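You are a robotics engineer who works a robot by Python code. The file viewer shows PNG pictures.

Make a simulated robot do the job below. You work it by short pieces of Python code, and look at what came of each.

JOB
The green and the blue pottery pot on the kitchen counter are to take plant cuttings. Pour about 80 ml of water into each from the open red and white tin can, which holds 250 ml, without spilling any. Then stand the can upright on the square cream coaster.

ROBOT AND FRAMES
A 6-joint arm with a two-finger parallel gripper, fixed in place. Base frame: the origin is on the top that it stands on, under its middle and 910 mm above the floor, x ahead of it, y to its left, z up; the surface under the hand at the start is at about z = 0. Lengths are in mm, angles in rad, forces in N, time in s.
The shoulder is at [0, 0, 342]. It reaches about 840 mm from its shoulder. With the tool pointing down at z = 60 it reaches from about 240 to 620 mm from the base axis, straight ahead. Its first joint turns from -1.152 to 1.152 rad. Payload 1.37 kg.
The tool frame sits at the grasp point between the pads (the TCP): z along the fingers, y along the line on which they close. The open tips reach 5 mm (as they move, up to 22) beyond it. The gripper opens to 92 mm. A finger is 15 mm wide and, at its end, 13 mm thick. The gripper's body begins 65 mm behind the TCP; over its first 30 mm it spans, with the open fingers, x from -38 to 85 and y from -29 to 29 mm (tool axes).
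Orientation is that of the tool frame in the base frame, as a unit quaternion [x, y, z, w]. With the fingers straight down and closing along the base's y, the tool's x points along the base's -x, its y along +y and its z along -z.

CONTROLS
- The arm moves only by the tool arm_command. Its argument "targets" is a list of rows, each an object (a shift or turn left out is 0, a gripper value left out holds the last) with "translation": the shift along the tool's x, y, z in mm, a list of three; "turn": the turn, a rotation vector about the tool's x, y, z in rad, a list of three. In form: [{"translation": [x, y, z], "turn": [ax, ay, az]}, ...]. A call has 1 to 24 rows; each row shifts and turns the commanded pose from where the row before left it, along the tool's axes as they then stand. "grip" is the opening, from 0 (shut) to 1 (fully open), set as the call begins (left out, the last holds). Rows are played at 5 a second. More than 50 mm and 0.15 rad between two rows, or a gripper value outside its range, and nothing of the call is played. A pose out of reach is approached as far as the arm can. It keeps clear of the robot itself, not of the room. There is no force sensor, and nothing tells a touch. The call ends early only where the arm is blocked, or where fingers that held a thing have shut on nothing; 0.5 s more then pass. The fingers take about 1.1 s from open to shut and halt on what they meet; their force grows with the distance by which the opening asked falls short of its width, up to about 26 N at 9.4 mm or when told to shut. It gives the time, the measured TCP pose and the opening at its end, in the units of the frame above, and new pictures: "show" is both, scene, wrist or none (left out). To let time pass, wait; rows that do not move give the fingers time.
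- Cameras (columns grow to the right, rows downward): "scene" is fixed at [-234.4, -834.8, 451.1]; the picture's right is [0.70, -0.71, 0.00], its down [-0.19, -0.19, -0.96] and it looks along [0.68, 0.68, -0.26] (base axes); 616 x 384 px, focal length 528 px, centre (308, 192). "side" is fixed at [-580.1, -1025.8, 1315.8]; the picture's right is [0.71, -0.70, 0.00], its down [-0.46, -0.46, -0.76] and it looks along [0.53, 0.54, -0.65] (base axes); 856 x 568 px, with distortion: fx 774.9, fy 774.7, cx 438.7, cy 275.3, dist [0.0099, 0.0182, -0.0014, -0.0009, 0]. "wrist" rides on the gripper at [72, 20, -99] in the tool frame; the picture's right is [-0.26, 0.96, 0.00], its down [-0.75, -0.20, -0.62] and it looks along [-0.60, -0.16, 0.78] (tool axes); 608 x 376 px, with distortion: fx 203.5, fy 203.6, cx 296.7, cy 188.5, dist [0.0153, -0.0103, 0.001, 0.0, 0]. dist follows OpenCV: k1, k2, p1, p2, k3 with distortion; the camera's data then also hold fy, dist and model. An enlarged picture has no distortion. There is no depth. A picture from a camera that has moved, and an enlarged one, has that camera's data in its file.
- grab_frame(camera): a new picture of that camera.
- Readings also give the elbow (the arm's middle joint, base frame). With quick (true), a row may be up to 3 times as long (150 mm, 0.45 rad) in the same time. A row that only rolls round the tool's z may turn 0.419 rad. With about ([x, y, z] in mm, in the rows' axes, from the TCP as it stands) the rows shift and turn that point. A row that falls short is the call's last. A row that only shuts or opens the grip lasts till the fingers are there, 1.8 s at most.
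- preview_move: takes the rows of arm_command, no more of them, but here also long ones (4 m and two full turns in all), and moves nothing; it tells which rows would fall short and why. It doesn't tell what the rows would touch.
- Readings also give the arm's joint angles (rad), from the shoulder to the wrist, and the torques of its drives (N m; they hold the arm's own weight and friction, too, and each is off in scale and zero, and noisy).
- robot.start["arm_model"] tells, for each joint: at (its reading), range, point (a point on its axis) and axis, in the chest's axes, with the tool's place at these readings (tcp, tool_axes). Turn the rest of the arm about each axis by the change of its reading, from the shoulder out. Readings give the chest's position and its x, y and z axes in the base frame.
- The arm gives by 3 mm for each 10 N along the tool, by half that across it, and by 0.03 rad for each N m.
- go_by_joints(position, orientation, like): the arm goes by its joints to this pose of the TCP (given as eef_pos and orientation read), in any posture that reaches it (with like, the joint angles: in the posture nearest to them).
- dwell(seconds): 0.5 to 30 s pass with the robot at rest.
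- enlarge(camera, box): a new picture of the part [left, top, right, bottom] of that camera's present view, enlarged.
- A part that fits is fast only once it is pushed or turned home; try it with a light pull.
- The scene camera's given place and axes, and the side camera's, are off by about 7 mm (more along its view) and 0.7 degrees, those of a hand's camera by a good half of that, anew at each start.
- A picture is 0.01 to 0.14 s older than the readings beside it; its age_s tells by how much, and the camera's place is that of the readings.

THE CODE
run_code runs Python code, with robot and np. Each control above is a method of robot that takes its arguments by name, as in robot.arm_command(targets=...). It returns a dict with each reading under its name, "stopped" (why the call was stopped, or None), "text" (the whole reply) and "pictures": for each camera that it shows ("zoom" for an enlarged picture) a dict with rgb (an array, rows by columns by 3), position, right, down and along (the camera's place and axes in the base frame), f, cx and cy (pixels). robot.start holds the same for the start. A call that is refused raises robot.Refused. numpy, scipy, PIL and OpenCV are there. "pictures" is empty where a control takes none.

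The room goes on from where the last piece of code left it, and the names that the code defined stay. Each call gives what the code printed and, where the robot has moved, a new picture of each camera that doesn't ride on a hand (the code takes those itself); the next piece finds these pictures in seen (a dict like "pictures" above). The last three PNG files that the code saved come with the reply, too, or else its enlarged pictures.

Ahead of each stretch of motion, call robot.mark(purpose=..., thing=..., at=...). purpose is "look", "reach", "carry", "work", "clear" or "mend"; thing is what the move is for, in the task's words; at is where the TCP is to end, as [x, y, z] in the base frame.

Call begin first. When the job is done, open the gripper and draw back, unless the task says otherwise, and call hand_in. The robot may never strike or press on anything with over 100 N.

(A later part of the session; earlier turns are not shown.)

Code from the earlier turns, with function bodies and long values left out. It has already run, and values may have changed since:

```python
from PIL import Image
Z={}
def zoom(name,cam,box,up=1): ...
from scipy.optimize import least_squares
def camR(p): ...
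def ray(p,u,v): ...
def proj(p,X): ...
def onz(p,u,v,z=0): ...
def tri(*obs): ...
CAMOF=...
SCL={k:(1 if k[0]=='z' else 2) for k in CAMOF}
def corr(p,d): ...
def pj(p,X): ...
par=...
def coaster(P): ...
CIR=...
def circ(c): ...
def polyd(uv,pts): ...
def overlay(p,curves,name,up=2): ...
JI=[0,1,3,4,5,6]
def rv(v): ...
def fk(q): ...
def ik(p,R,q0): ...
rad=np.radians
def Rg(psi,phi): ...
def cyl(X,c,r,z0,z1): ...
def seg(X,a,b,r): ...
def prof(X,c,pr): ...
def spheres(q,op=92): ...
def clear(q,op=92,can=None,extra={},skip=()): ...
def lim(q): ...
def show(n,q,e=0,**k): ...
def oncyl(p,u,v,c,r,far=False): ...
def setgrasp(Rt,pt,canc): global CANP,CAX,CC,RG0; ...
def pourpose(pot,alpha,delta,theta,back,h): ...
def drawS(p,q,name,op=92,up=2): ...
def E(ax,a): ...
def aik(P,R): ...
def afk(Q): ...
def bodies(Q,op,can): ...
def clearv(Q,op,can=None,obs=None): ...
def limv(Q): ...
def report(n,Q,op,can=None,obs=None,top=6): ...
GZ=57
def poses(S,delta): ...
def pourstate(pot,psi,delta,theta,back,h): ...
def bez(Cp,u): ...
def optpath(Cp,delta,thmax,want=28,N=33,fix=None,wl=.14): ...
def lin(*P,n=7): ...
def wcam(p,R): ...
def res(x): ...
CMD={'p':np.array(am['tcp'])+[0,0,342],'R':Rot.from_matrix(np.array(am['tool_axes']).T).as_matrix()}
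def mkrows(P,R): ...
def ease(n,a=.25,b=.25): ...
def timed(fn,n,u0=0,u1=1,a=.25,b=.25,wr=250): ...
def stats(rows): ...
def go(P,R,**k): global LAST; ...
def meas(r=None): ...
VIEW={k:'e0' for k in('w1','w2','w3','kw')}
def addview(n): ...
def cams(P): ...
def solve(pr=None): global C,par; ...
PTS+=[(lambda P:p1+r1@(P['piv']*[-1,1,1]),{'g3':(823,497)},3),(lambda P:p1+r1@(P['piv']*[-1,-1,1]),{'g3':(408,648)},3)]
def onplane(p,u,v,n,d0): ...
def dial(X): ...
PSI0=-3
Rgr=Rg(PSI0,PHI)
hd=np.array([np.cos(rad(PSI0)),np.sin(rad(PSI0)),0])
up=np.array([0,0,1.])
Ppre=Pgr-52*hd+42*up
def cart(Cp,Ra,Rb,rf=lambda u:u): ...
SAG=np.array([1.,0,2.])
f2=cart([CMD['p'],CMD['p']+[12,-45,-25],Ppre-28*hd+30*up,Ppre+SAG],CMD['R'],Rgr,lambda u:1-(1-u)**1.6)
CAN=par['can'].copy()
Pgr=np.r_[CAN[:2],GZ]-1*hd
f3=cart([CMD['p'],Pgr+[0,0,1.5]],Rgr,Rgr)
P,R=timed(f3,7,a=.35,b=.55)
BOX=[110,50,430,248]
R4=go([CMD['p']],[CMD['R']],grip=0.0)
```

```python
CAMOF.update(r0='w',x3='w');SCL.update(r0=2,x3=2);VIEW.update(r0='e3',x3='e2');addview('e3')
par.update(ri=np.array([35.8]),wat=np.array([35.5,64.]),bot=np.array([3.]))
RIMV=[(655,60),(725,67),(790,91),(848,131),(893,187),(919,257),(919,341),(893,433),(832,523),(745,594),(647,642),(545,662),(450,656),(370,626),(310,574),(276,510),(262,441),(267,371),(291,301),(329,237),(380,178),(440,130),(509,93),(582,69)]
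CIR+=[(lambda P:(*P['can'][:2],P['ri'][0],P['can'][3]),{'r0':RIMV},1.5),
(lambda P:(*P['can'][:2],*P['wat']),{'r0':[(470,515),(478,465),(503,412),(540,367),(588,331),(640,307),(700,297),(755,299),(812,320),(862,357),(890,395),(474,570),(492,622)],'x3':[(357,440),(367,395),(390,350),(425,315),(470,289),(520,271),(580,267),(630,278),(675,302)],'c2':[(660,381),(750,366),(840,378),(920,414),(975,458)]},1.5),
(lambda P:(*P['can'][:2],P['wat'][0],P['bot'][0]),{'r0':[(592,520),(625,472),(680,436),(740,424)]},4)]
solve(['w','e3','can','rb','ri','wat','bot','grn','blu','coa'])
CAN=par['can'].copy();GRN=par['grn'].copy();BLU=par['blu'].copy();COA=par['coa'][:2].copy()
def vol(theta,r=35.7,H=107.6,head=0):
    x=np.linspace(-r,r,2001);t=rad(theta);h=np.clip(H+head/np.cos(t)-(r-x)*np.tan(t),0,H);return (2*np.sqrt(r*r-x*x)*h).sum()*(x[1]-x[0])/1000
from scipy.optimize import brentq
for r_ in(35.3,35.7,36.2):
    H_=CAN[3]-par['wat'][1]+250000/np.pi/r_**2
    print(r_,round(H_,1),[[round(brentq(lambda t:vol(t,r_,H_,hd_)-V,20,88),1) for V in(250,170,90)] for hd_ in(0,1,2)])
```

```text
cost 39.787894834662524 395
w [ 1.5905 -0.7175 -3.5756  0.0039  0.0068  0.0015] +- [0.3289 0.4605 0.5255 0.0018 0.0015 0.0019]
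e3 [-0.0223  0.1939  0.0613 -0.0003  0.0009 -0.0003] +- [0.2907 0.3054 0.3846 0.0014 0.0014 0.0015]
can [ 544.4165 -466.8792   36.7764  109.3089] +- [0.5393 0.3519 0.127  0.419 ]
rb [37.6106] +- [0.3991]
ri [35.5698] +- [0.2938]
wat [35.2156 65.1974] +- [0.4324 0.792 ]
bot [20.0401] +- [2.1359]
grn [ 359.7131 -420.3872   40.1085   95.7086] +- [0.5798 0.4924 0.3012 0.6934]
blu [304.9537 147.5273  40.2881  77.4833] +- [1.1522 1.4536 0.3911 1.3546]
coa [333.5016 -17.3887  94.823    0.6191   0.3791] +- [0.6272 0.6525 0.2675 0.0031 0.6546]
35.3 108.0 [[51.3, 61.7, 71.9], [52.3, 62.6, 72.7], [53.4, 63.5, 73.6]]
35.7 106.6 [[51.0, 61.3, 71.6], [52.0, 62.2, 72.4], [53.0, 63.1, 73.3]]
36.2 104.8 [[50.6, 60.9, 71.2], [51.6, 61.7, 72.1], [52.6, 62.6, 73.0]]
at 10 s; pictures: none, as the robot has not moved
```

```python
RI,HI,HC=35.5,107.3,109.4
def tilt_for(V,head=0):return brentq(lambda t:vol(t,RI,HI,head)-V,20,88)
pm,Rm=meas(R4)
setgrasp(Rm,pm,CAN[:2]+[.2,-.1]);RUP=E('z',-rad(PSI0))[0]@Rm
print('can bottom in tool',CC,'axis',CAX.round(3).tolist())
s0=np.r_[CMD['p'],PSI0,0]
DG,PG=-30,-27
sG=pourstate(GRN,PG,DG,42,22,35)
c1=np.array([s0,s0+[-12,-10,55,0,0],[490,-440,150,-10,0],[420,-380,160,-16,0],[345,-335,140,-22,5],sG+[-8,15,0,2,-22],sG])
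c1=optpath(c1,DG,42,want=30,fix={1:[0,1,2,3,4]})
S=bez(c1,np.linspace(0,1,13));Q=aik(*poses(S,DG));print(np.c_[S,Q[:,JI]*100].round().astype(int));report('S1',aik(*poses(bez(c1,np.linspace(0,1,61)),DG)),74,CANP,top=9)
P,R=timed(lambda u:poses(bez(c1,u),DG),22,a=.25,b=.3);rows=mkrows(P,R);stats(rows);print(robot.preview_move(targets=rows)['text'])
print(np.abs(np.diff(aik(P,R),axis=0)).max(0).round(2).tolist())
def gst(t):return pourstate(GRN,PG,DG,t,np.interp(t,[42,50,65],[22,15,14]),np.interp(t,[42,50,65],[35,29,19]))
S=np.array([gst(t) for t in np.linspace(42,66,13)]);Q=aik(*poses(S,DG));report('pour',Q,74,CANP);print(clearv(Q,74,CANP)['green','can'])
```

```text
can bottom in tool [-49.    0.7  30.2] axis [0.867, -0.004, -0.498]
[[ 543 -467   58   -3    0   89  156   72  157   70  107]
 [ 533 -468   86   -3    0   90  146   87  162   70  100]
 [ 517 -461  112   -5    0   91  133  106  171   70   89]
 [ 498 -448  137   -6    1   92  121  126  181   70   77]
 [ 476 -431  158   -8    1   92  110  145  192   70   67]
 [ 454 -411  175  -10    3   92  100  163  201   70   59]
 [ 432 -391  188  -13    5   92   91  178  208   68   54]
 [ 409 -372  194  -15    8   92   84  190  214   66   52]
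 [ 388 -356  194  -18   12   92   79  199  215   63   54]
 [ 367 -344  187  -20   18   93   77  205  212   58   62]
 [ 347 -338  172  -23   24   95   77  206  200   52   77]
 [ 329 -339  149  -25   32   98   81  202  177   47  105]
 [ 313 -349  117  -27   42  102   89  191  138   47  147]]
S1 lim [0.09, 0.5, 0.5, 0.71, 1.3, 1.53] [(0, 'counter', 'can', 0), (5, 'dial', 'can', 0), (9, 'green', 'can', 60), (12, 'green', 'hand', 0), (15, 'dial', 'finger', 0), (21, 'green', 'fore', 0), (25, 'cooker', 'finger', 0), (26, 'green', 'finger', 59), (27, 'cooker', 'can', 0)]
22 rows, max 26.5 mm 0.085 rad
every row is in reach
[0.02, 0.09, 0.0, 0.16, 0.14, 0.04, 0.16]
pour lim [0.09, 1.08, 0.65, 1.48, 1.13, 0.58] [(5, 'green', 'can', 7), (24, 'green', 'finger', 4), (48, 'counter', 'can', 0), (79, 'green', 'hand', 11), (86, 'bracket', 'elbow', 12), (89, 'counter', 'finger', 0)]
[9.6 8.7 7.7 6.8 5.9 5.9 5.8 5.8 5.9 6.  6.2 5.9 6.3]
at 10 s; pictures: scene, side
```

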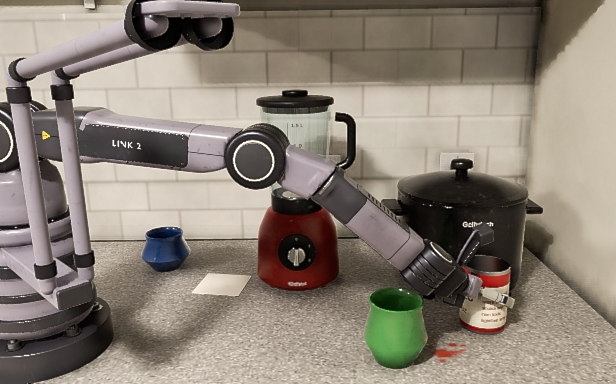

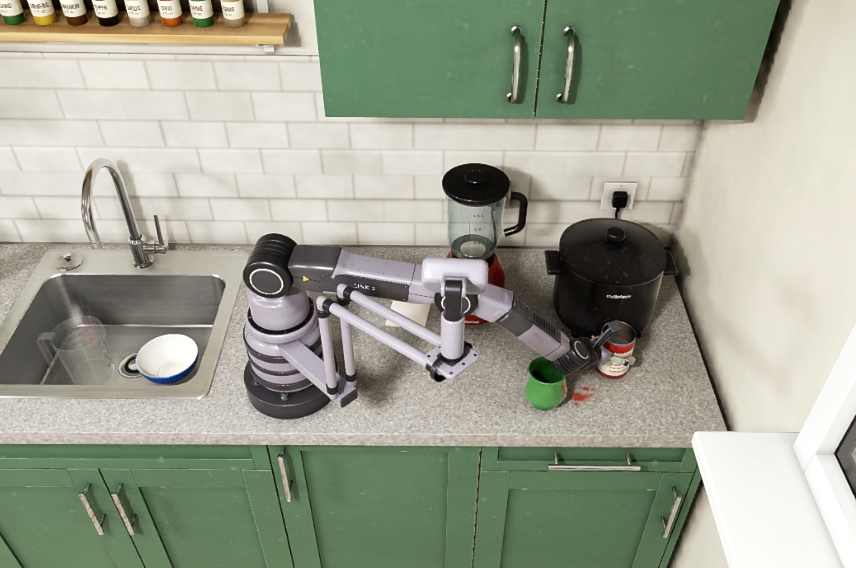

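```python
sG=pourstate(GRN,PG,DG,40,23,40);c1[-1]=sG
report('S1',aik(*poses(bez(c1,np.linspace(0,1,61)),DG)),74,CANP)
P,R=timed(lambda u:poses(bez(c1,u),DG),23,a=.28,b=.35)
robot.mark(purpose='carry',thing='tin can to the green pot',at=P[-1].round(1).tolist())
R5=go(P,R,show='wrist')
def status(pot,alpha):
    pm,Rm=meas();ax=Rm@CAX;t=np.degrees(np.arccos(ax[2]));dn=-up+ax*ax[2];dn/=np.linalg.norm(dn);lip=pm+Rm@CC+HC*ax+36.5*dn
    u=np.array([np.cos(rad(alpha)),np.sin(rad(alpha)),0]);d=lip-np.r_[pot[:2],pot[3]]
    print('tilt %.2f az %.1f lip fwd %.1f lat %.1f h %.1f cap %.1f'%(t,np.degrees(np.arctan2(ax[1],ax[0])),d@u,d@np.cross(up,u),d[2],vol(t,RI,HI)))
status(GRN,PG+DG)
zoom('r2','wrist',BOX,2);zoom('x2','scene',[290,200,530,370],2)
overlay(corr(R5['pictures']['wrist'],par['w']),[circ(GRN)[::3]],'w')
```

```text
S1 lim [0.09, 0.5, 0.5, 0.7, 1.3, 1.64] [(0, 'counter', 'can', 0), (5, 'dial', 'can', 0), (12, 'green', 'can', 60), (12, 'green', 'hand', 0), (15, 'dial', 'finger', 0), (21, 'green', 'fore', 0)]
23 rows, max 26.0 mm 0.082 rad
t: 15.0
eef_pos: [312.3, -348.6, 119.3]
orientation: [0.914, -0.309, 0.244, -0.096]
opening: 72.3
joint angles: [1.025, 0.885, 0.0, 1.941, 1.484, 0.464, 1.358]
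joint torques: [0.47, -13.71, -0.56, -2.02, 0.4, 0.54, -0.11]
elbow: [153.2, -253.9, 544.7]
joints allow a turn about the tool's z of: [1.571, -4.363]
chest position: [0.2, 0.4, 341.9]
chest axes: [[1.0, 0.0, 0.0], [0.0, 1.0, 0.0], [0.0, 0.0, 1.0]]
stopped None err [-0.1 -0.2 -0.8] [0.04, -0.06, -0.05]
tilt 40.00 az -57.1 lip fwd -23.3 lat -0.3 h 38.7 cap 306.9
at 15 s; pictures: scene, side, r2.png, x2.png, w.png
```

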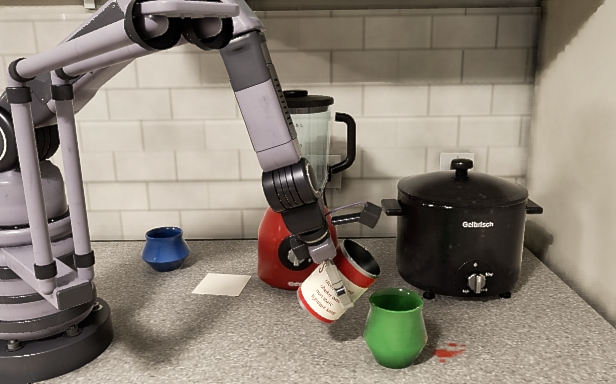

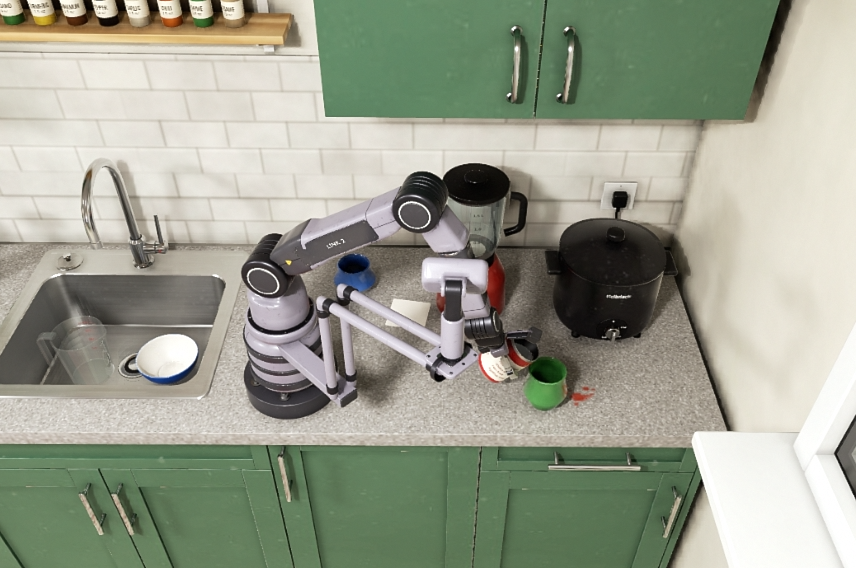

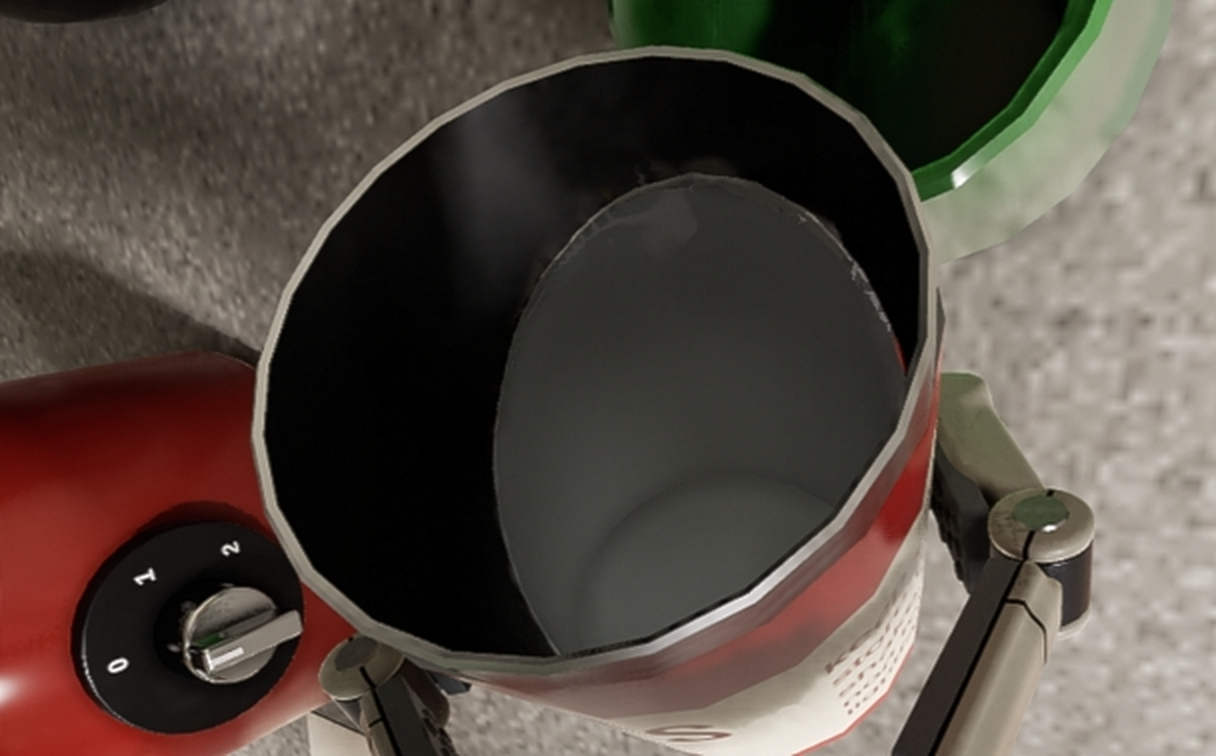

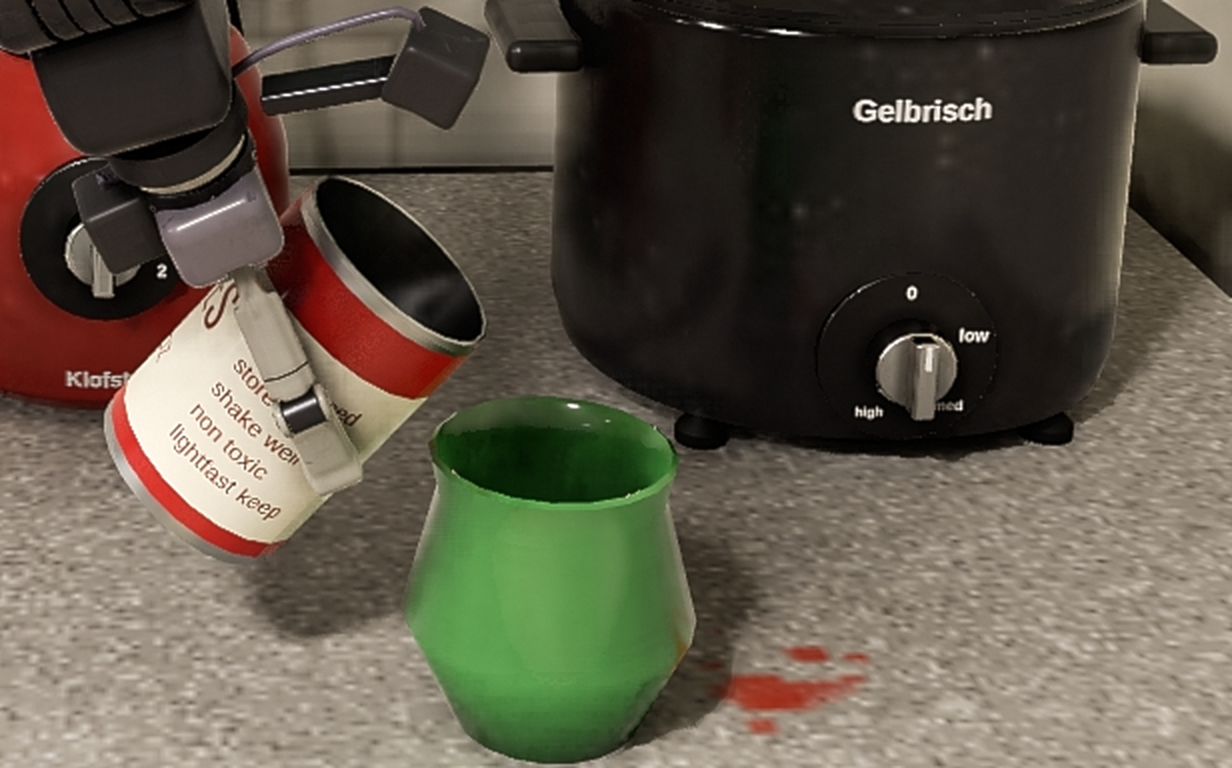

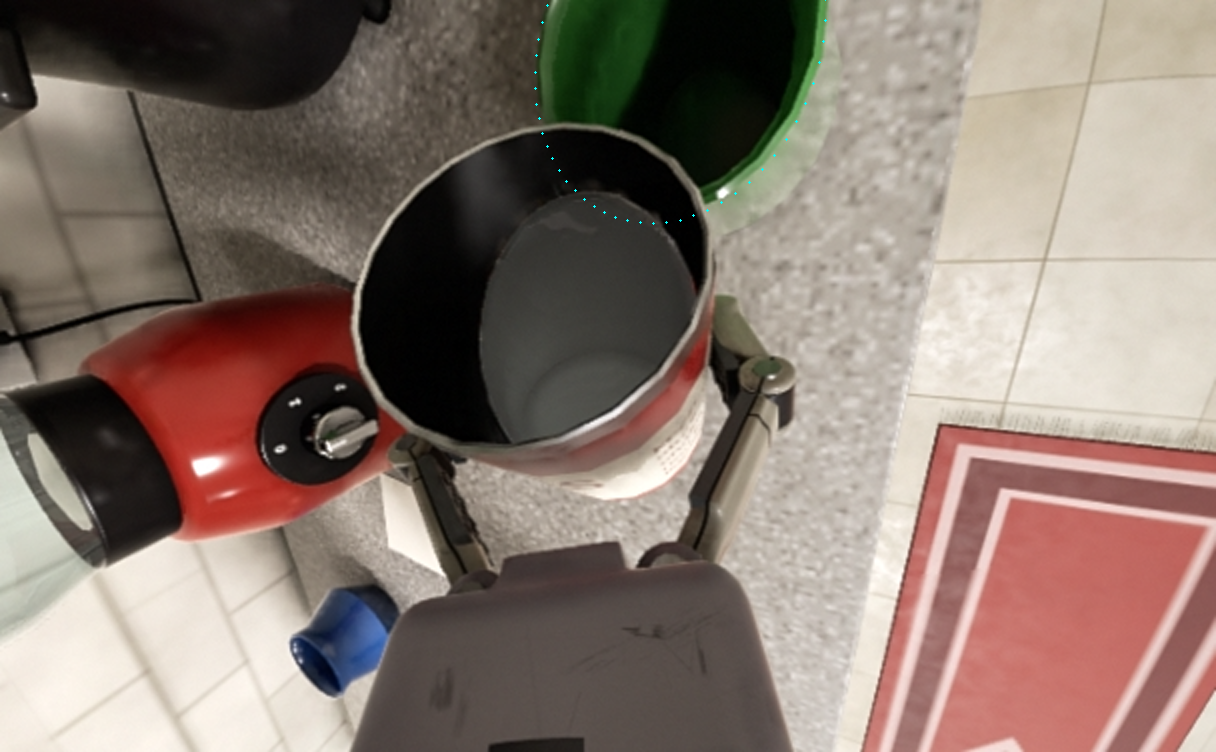

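```python
# camera of the BOX zoom in the can's frame (can upright at origin), from the gripped reference view
cref=corr(Z['r1'],par['w']+par['e3']);cref['position']=cref['position']-np.r_[CAN[:2]+[.3,-.15],0]
Rref=meas(R4)[1]
def volume(pts,r=None,rr=35.3):
    pm,Rm=meas(r);g=Rref@Rm.T@up
    X=np.array([oncyl(cref,u/2,v/2,np.zeros(2),rr,True) for u,v in pts]);lv=X@g;t=np.arccos(g[2])
    lipl=HC*g[2]-RI*np.sin(t);head=lv.mean()-lipl
    co=np.linalg.lstsq(np.c_[X[:,:2],np.ones(len(X))],X[:,2],rcond=None)[0]
    print('levels',(lv-lipl).round(1),'head %.2f tilt %.2f V %.1f'%(head,np.degrees(t),vol(np.degrees(t),RI,HI,head)),'free-fit tilt %.1f'%np.degrees(np.arctan(np.hypot(*co[:2]))))
volume([(472,513),(480,463),(505,410),(542,365),(590,329),(642,305),(702,295),(757,297),(814,318),(864,355)],R4)
volume([(555,648),(520,590),(498,515),(494,440),(506,360),(530,292),(570,242),(620,198),(690,173),(760,184),(820,222),(865,280),(898,350)])
zoom('x4','wrist',[120,275,220,360],2)
overlay(corr(Z['x4'],par['w']),[circ(BLU)[::3],circ((*BLU[:2],53,30))[::3]],'x4')
def gst(t):return pourstate(GRN,PG,DG,t,np.interp(t,[40,50,65],[23,14,12]),np.interp(t,[40,50,65],[40,32,22.5]))
S=np.array([gst(t) for t in np.linspace(40,66,14)]);Q=aik(*poses(S,DG));print(clearv(Q,74,CANP)['green','can'])
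```

```text
levels [-44.7 -44.2 -44.2 -44.3 -44.5 -44.4 -44.8 -44.4 -44.8 -44.6] head -44.50 tilt 0.00 V 248.6 free-fit tilt 0.4
levels [-10.5  -9.6 -10.1 -11.1 -11.9 -12.1 -13.3 -13.3 -13.2 -13.3 -13.3 -13.8
 -13. ] head -12.19 tilt 40.00 V 243.9 free-fit tilt 37.6
[12.1 11.1 10.1  9.1  8.1  7.1  7.4  7.6  8.   8.1  8.   7.9  7.9  8.5]
at 16 s; pictures: x4.png
```

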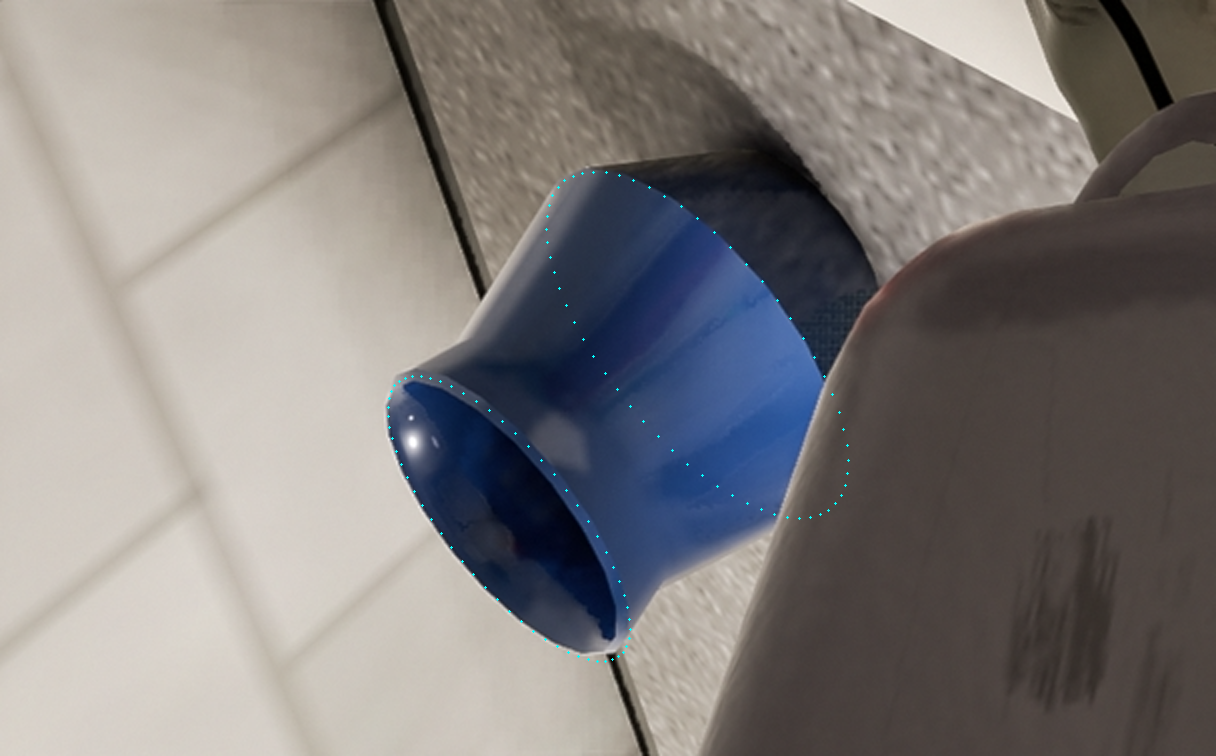

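```python
def wline(V,r=None,rr=35.3):
    pm,Rm=meas(r);g=Rref@Rm.T@up;t=np.arccos(g[2]);head=brentq(lambda h:vol(np.degrees(t),RI,HI,h)-V,-110,30);lv=HC*g[2]-RI*np.sin(t)+head
    X=circ((0,0,rr,0));X[:,2]=(lv-X[:,:2]@g[:2])/g[2];return X[(X[:,2]<HC)&(X[:,2]>2)]
def wshow(name,Vs,gam=.6):
    z=zoom(name,'wrist',BOX,2);c=dict(cref);c['rgb']=(255*(z['rgb']/255.)**gam).astype(np.uint8);overlay(c,[wline(V)[::2] for V in Vs],name)
wshow('r3',[250])
```

```text
at 16 s; pictures: r3.png
```

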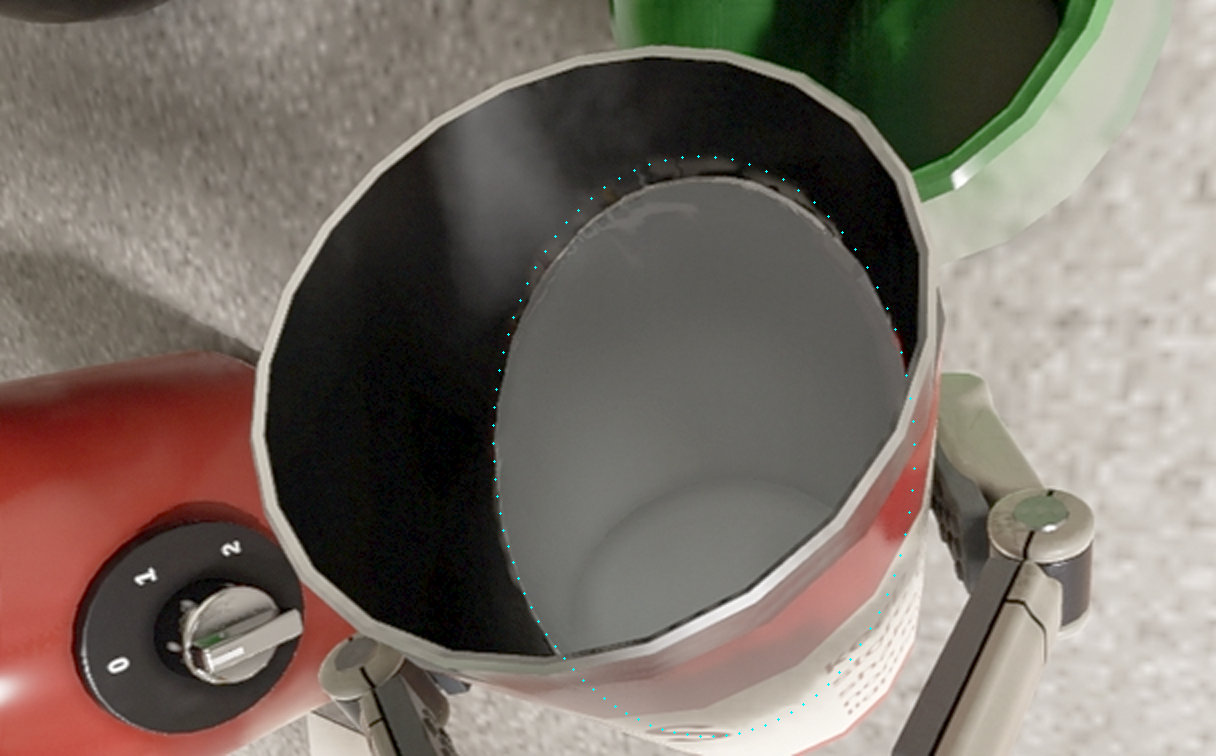

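```python
print(tilt_for(170),tilt_for(90))
from scipy.interpolate import PchipInterpolator as PC
ts=PC([0,1,3,6,12,18,20,23],[40,40.8,44.8,50,56,60.8,61.5,61.5])(np.arange(1,24))
P,R=poses(np.array([gst(t) for t in ts]),DG)
robot.mark(purpose='work',thing='pour water into the green pot',at=P[-1].round(1).tolist())
R6=go(P,R,show='both');status(GRN,PG+DG)
zoom('x2','scene',[300,220,480,370],2)
Image.fromarray(R6['pictures']['wrist']['rgb']).resize((1216,752),Image.LANCZOS).save('w.png')
wshow('r4',[170])
```

```text
61.56669342136091 71.71390108078957
23 rows, max 1.7 mm 0.038 rad
t: 20.2
eef_pos: [317.3, -356.5, 128.9]
orientation: [0.909, -0.35, 0.099, -0.205]
opening: 72.3
joint angles: [1.021, 0.956, 0.0, 1.621, 0.665, 0.782, 2.325]
joint torques: [0.23, -14.35, -0.46, -2.15, 0.46, 0.33, -0.08]
elbow: [161.2, -263.5, 521.4]
joints allow a turn about the tool's z of: [0.698, -5.236]
chest position: [0.2, 0.4, 341.9]
chest axes: [[1.0, 0.0, 0.0], [0.0, 1.0, 0.0], [0.0, 0.0, 1.0]]
stopped None err [-0.1 -0.3 -0.2] [-0.13, -0.08, 0.12]
tilt 61.34 az -56.9 lip fwd -12.8 lat -0.1 h 24.4 cap 171.9
at 21 s; pictures: scene, side, x2.png, w.png, r4.png
```

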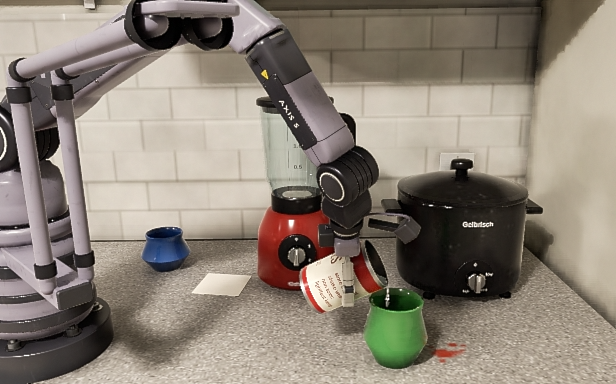

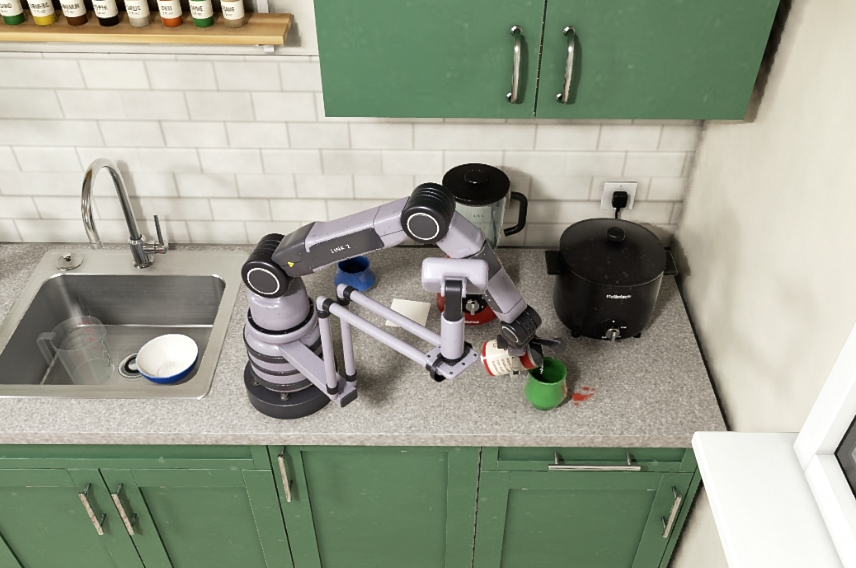

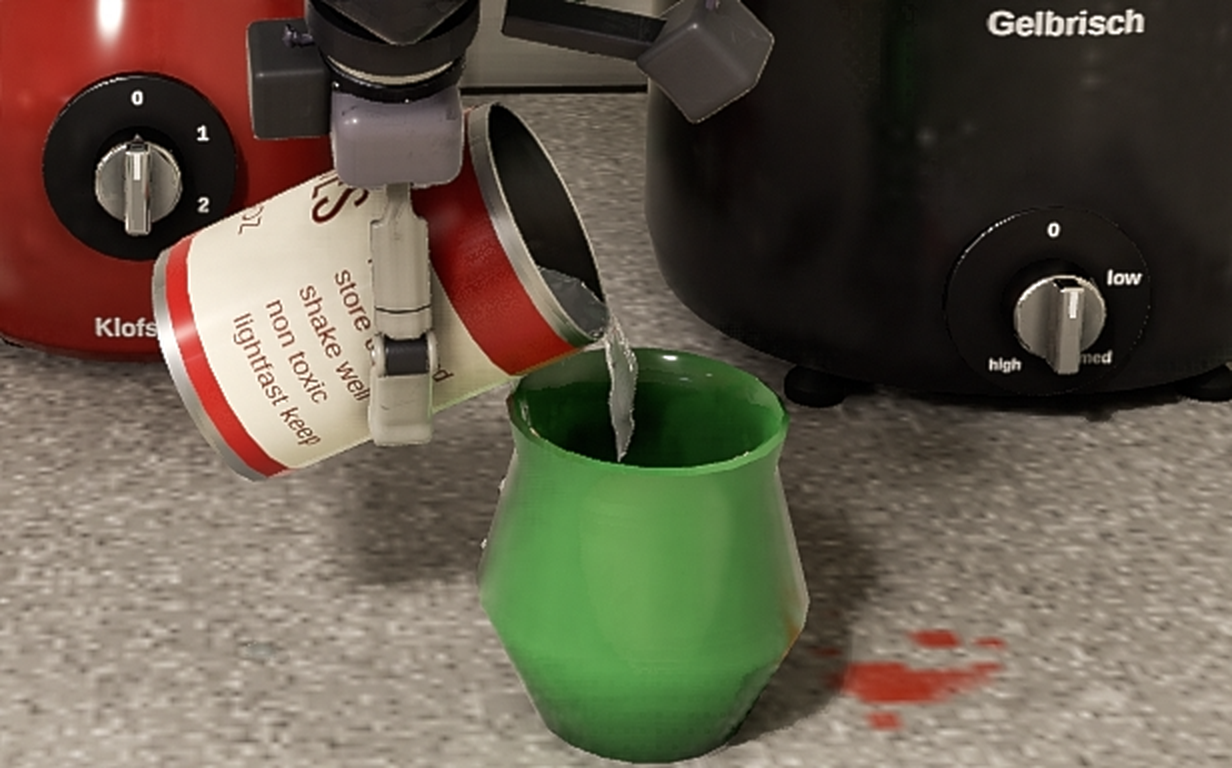

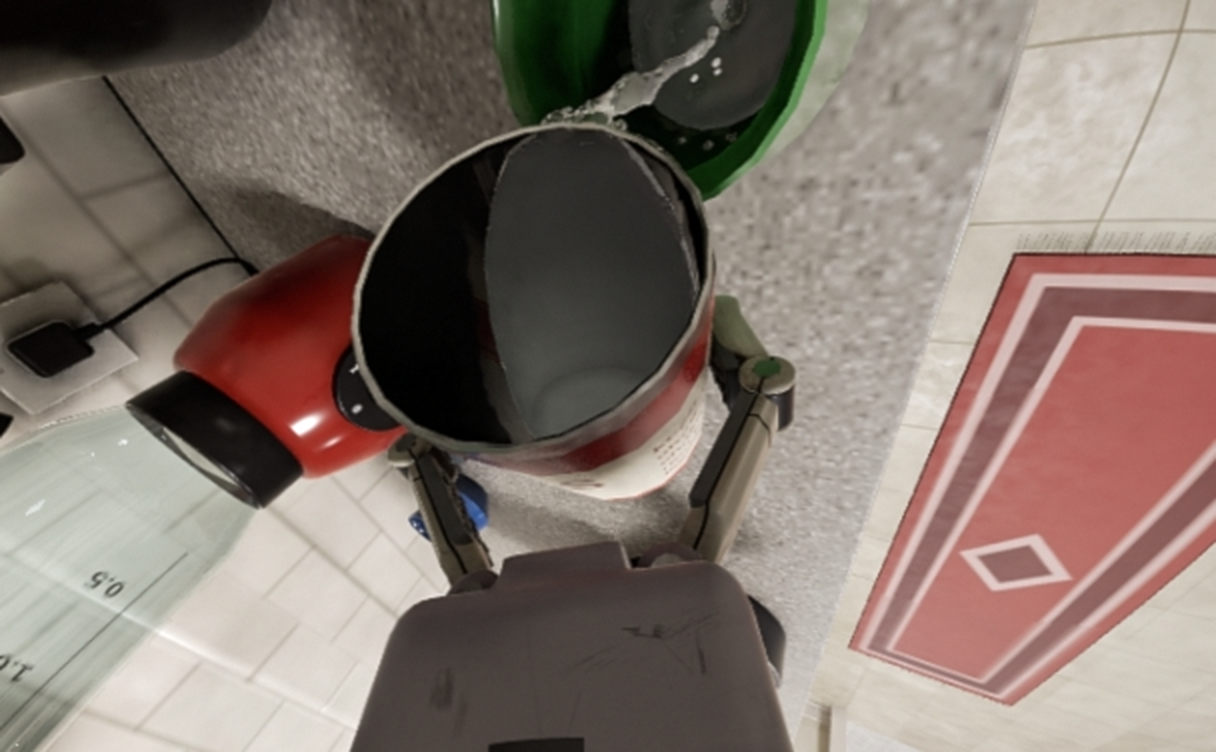

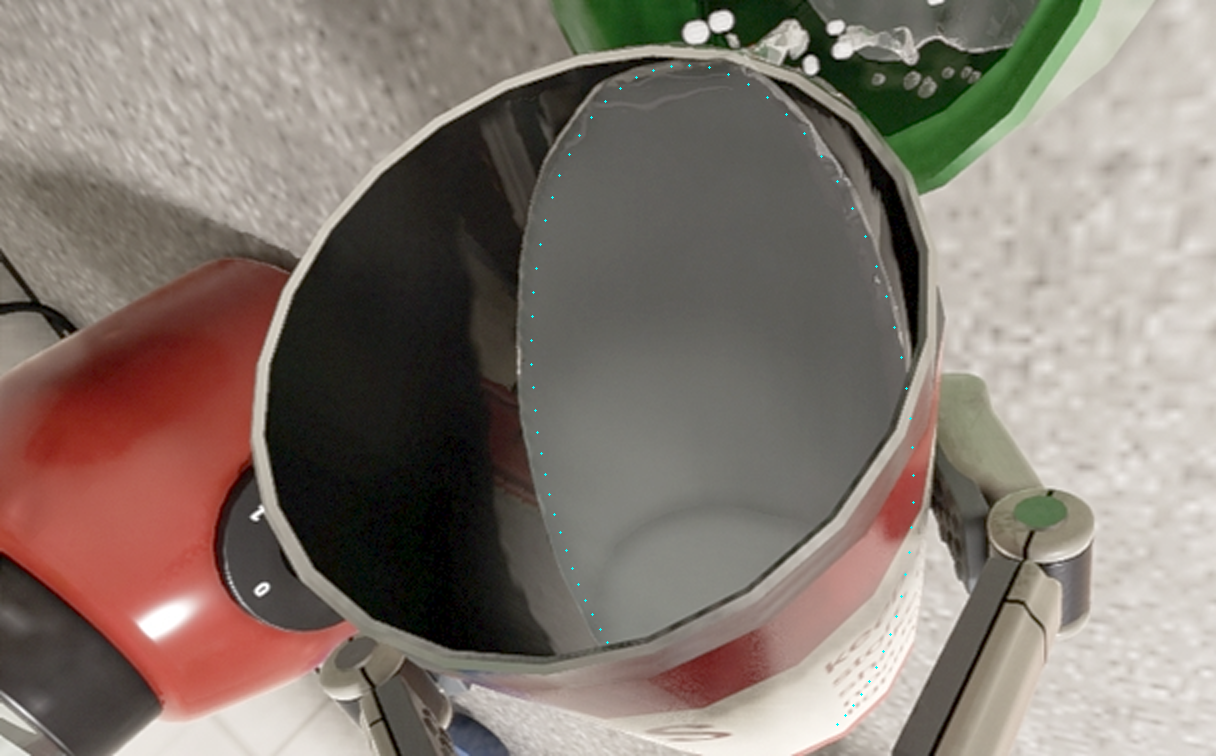

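```python
zoom('x2','scene',[310,290,430,365],2)
zoom('x5','side',[470,335,590,415],2)
wshow('r4',[170])
volume([(598,645),(560,570),(535,490),(520,400),(518,300),(527,220),(550,155),(590,100),(790,103),(840,170),(875,250),(903,345)])
```

```text
levels [5.2 4.5 3.6 2.8 2.2 2.  1.4 0.7 0.9 1.1 0.9 2. ] head 2.27 tilt 61.34 V 188.7 free-fit tilt 59.1
at 26 s; pictures: x2.png, x5.png, r4.png
```

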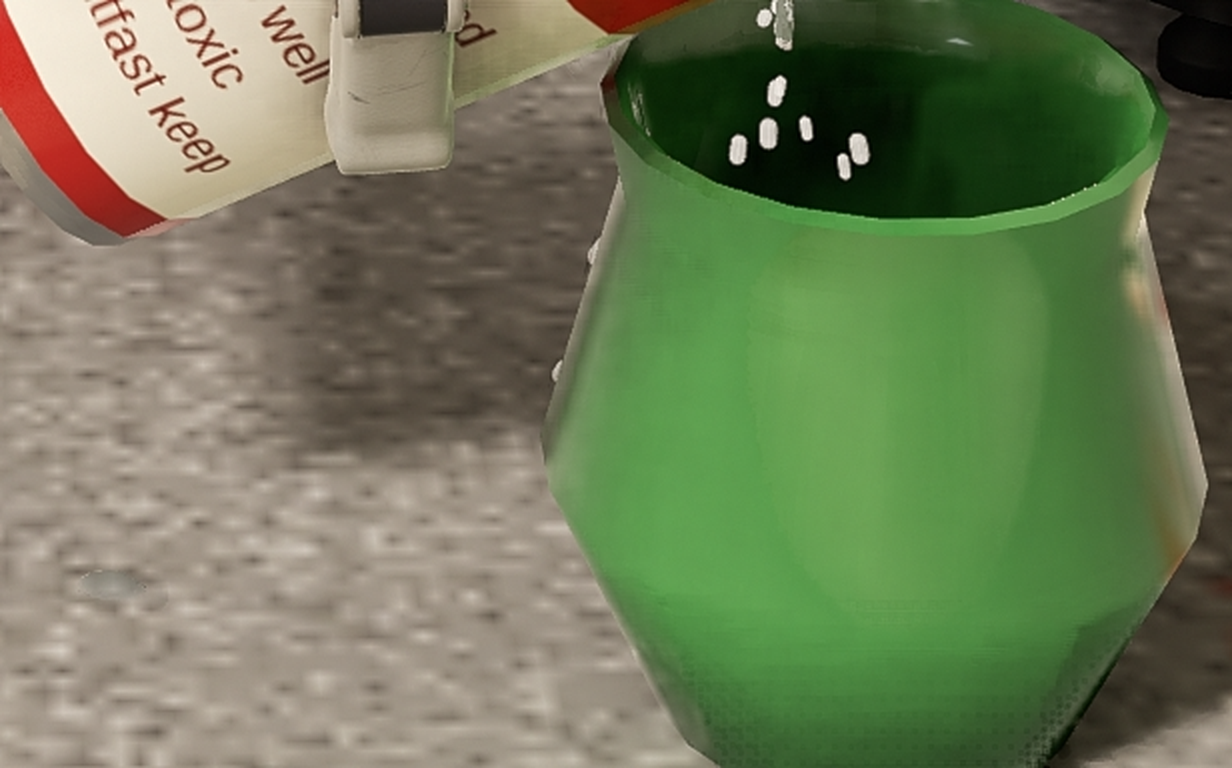

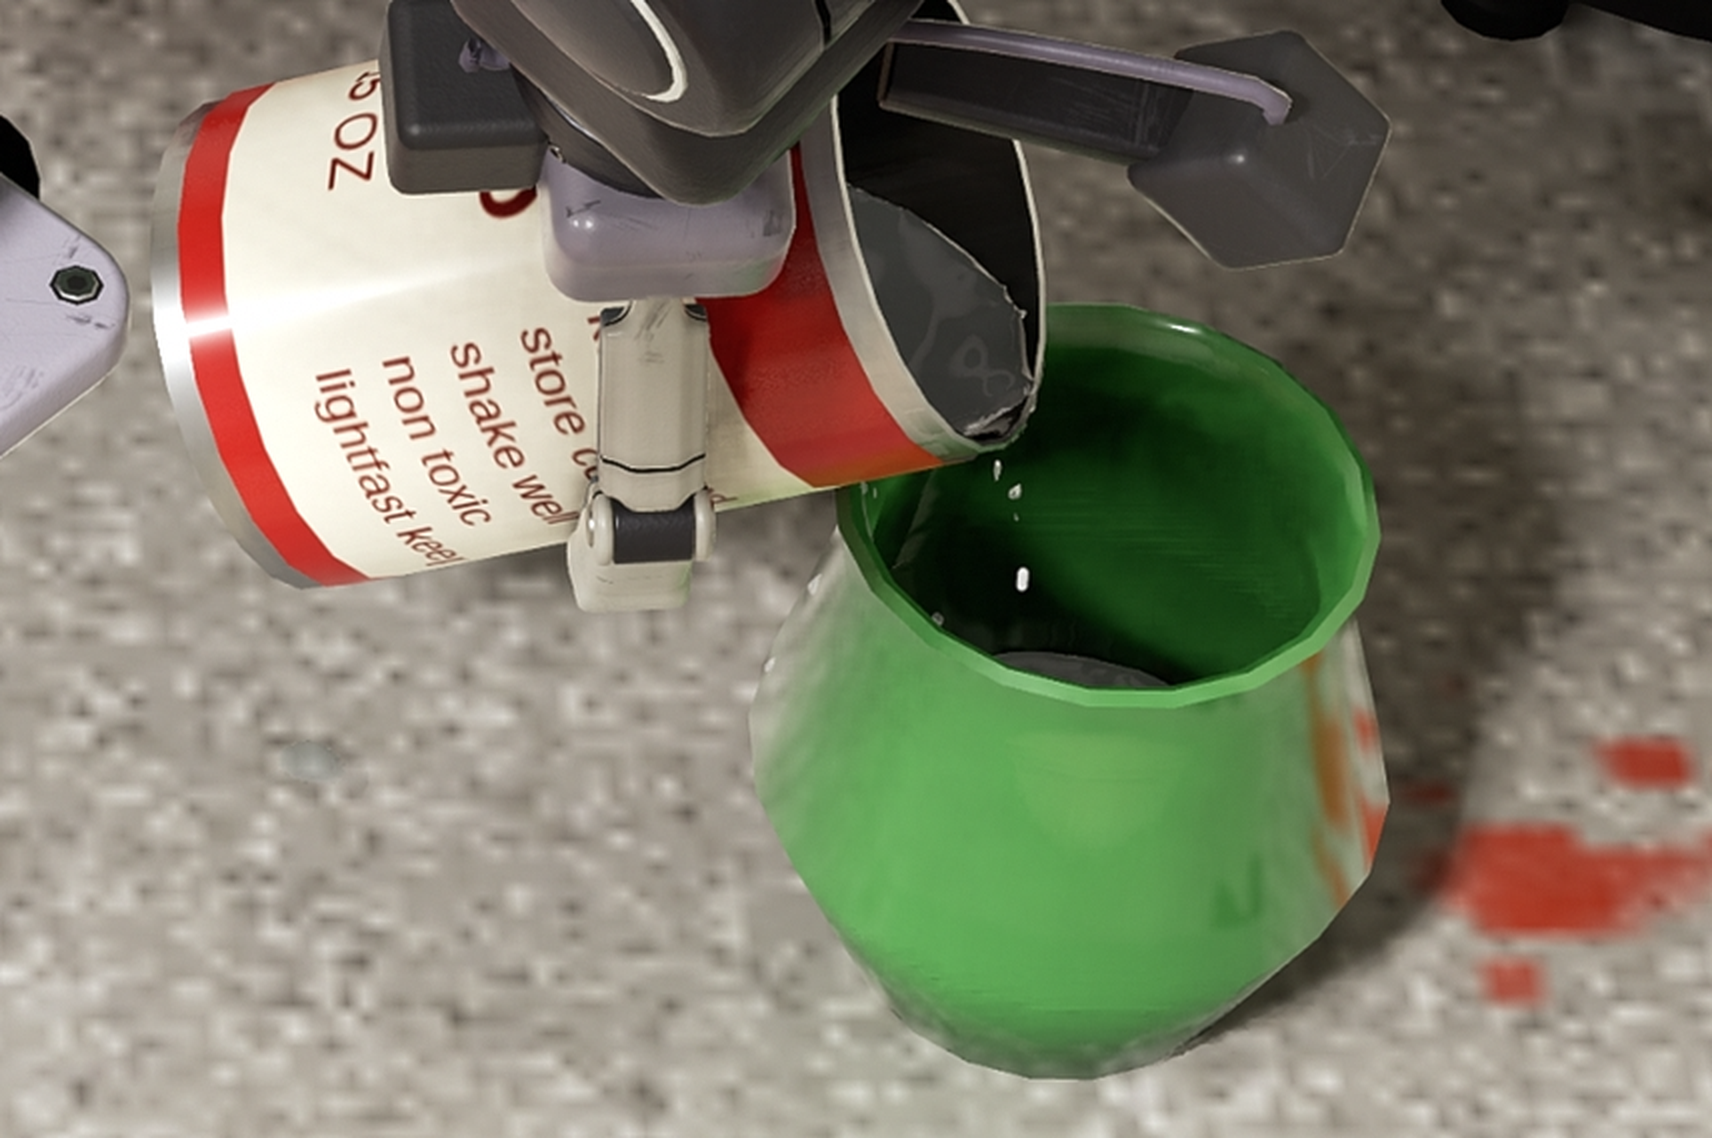

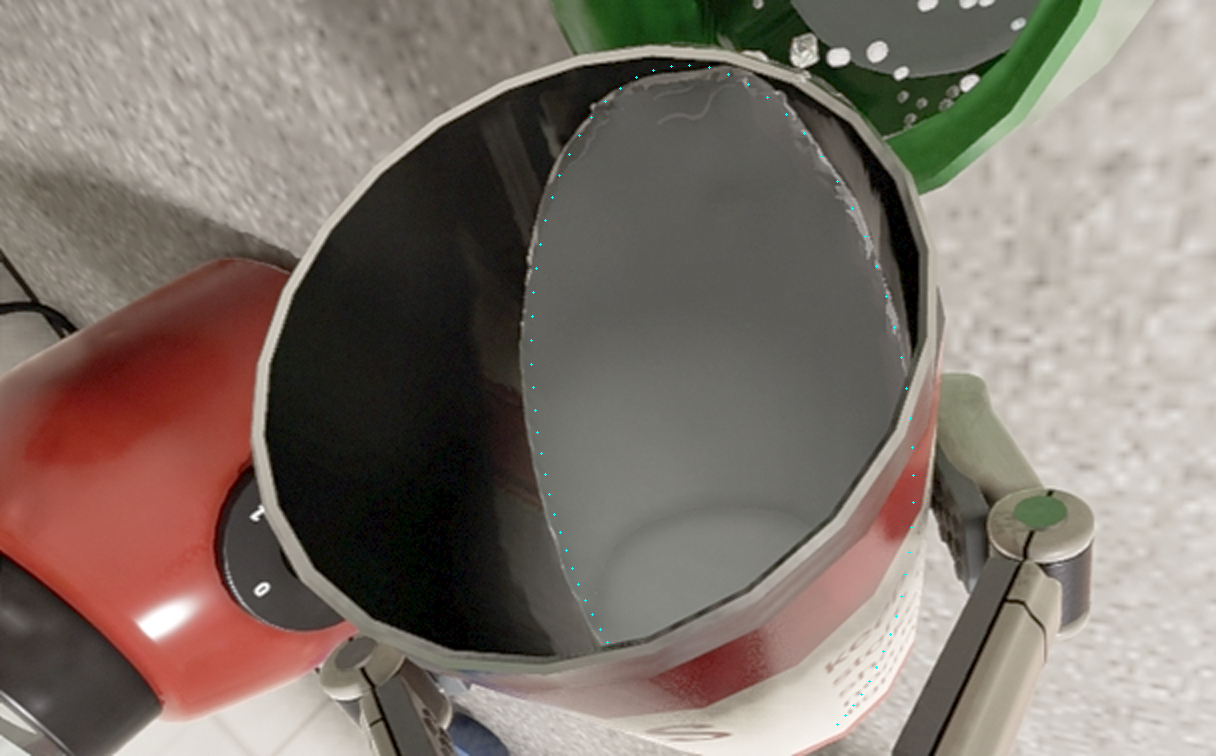

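```python
def vfree(pts,rr=35.3):
    X=np.array([oncyl(cref,u/2,v/2,np.zeros(2),rr,True) for u,v in pts]);A=np.c_[X[:,:2],np.ones(len(X))];co=np.linalg.lstsq(A,X[:,2],rcond=None)[0]
    gx,gy=np.meshgrid(*[np.linspace(-RI,RI,301)]*2);m=gx**2+gy**2<RI**2;h=np.clip(co[0]*gx+co[1]*gy+co[2]-(HC-HI),0,HI)
    return round(h[m].mean()*np.pi*RI**2/1000,1),round(np.degrees(np.arctan(np.hypot(*co[:2]))),1),round(np.degrees(np.arctan2(co[1],co[0])),1),round((A@co-X[:,2]).std(),2)
p40=[(555,648),(520,590),(500,515),(497,440),(508,360),(530,295),(570,243),(620,200),(690,178),(760,186),(820,222),(865,280),(898,350)]
p61=[(601,645),(565,570),(540,490),(525,400),(524,300),(535,220),(556,160),(592,108),(660,75),(785,103),(835,170),(872,250),(902,345)]
for rr in(34.5,35.3,36,36.6):print(rr,vfree(p40,rr),vfree(p61,rr))
volume(p61)
cw=corr(Z['r4'],par['w']);cs=corr(Z['x5'],par['sd'])
def potlevel(pot,obs,x0):
    f=lambda x:np.concatenate([polyd(pj(c,circ((pot[0]+x[2],pot[1]+x[3],*x[:2]))),np.array(p)/2) for c,p in obs]+[x[2:]*2])
    so=least_squares(f,[*x0,0,0]);print('pot water r,z',so.x,so.fun);return so.x
potlevel(GRN,[(cw,[(800,15),(830,50),(900,75),(960,70),(1010,48),(1040,15)]),(cs,[(1000,656),(1040,653),(1100,660),(1160,680)])],[36,25])
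# outer profile of the green pot from the scene picture
cx2=corr(Z['x2'],par['sc'])
def sil(c,pot,uv):
    o,d=ray(c,uv[0]/2,uv[1]/2);t=(pot[:2]-o[:2])@d[:2]/(d[:2]@d[:2]);X=o+t*d;return round(np.linalg.norm(X[:2]-pot[:2]),1),round(X[2],1)
print([sil(cx2,GRN,uv) for uv in[(541,445),(1208,490),(690,745),(1060,760)]])
overlay(cs,[circ((*GRN[:2],47,38))[::3],circ((*GRN[:2],30,0))[::3]],'o1')
im=Z['r3']['rgb'];Image.fromarray((255*(R5['pictures']['wrist']['rgb'][:130,250:440]/255.)**.45).astype(np.uint8)).resize((1140,780),Image.BICUBIC).save('o2.png')
```

```text
34.5 (np.float64(259.9), np.float64(35.9), np.float64(-38.0), np.float64(0.71)) (np.float64(205.9), np.float64(58.6), np.float64(-36.6), np.float64(1.49))
35.3 (np.float64(246.3), np.float64(37.3), np.float64(-32.8), np.float64(0.46)) (np.float64(187.2), np.float64(59.5), np.float64(-33.1), np.float64(0.65))
36 (np.float64(235.0), np.float64(38.6), np.float64(-29.2), np.float64(0.67)) (np.float64(173.0), np.float64(60.2), np.float64(-30.7), np.float64(0.74))
36.6 (np.float64(225.5), np.float64(39.6), np.float64(-26.6), np.float64(0.89)) (np.float64(161.8), np.float64(60.7), np.float64(-29.0), np.float64(1.06))
levels [ 3.8  2.7  2.2  1.7  1.2  1.   0.7  0.2 -0.7  0.5  0.4  0.1  1.4] head 1.17 tilt 61.34 V 180.5 free-fit tilt 59.5
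pot water r,z [35.3 20.3  0.3  0.8] [ 0.   1.6  0.   0.5  1.2 -2.6 -0.9 -0.2  0.1  0.3  0.7  1.5]
[(np.float64(48.5), np.float64(37.6)), (np.float64(48.1), np.float64(38.7)), (np.float64(25.6), np.float64(-12.0)), (np.float64(28.9), np.float64(-9.0))]
at 26 s; pictures: o1.png, o2.png
```

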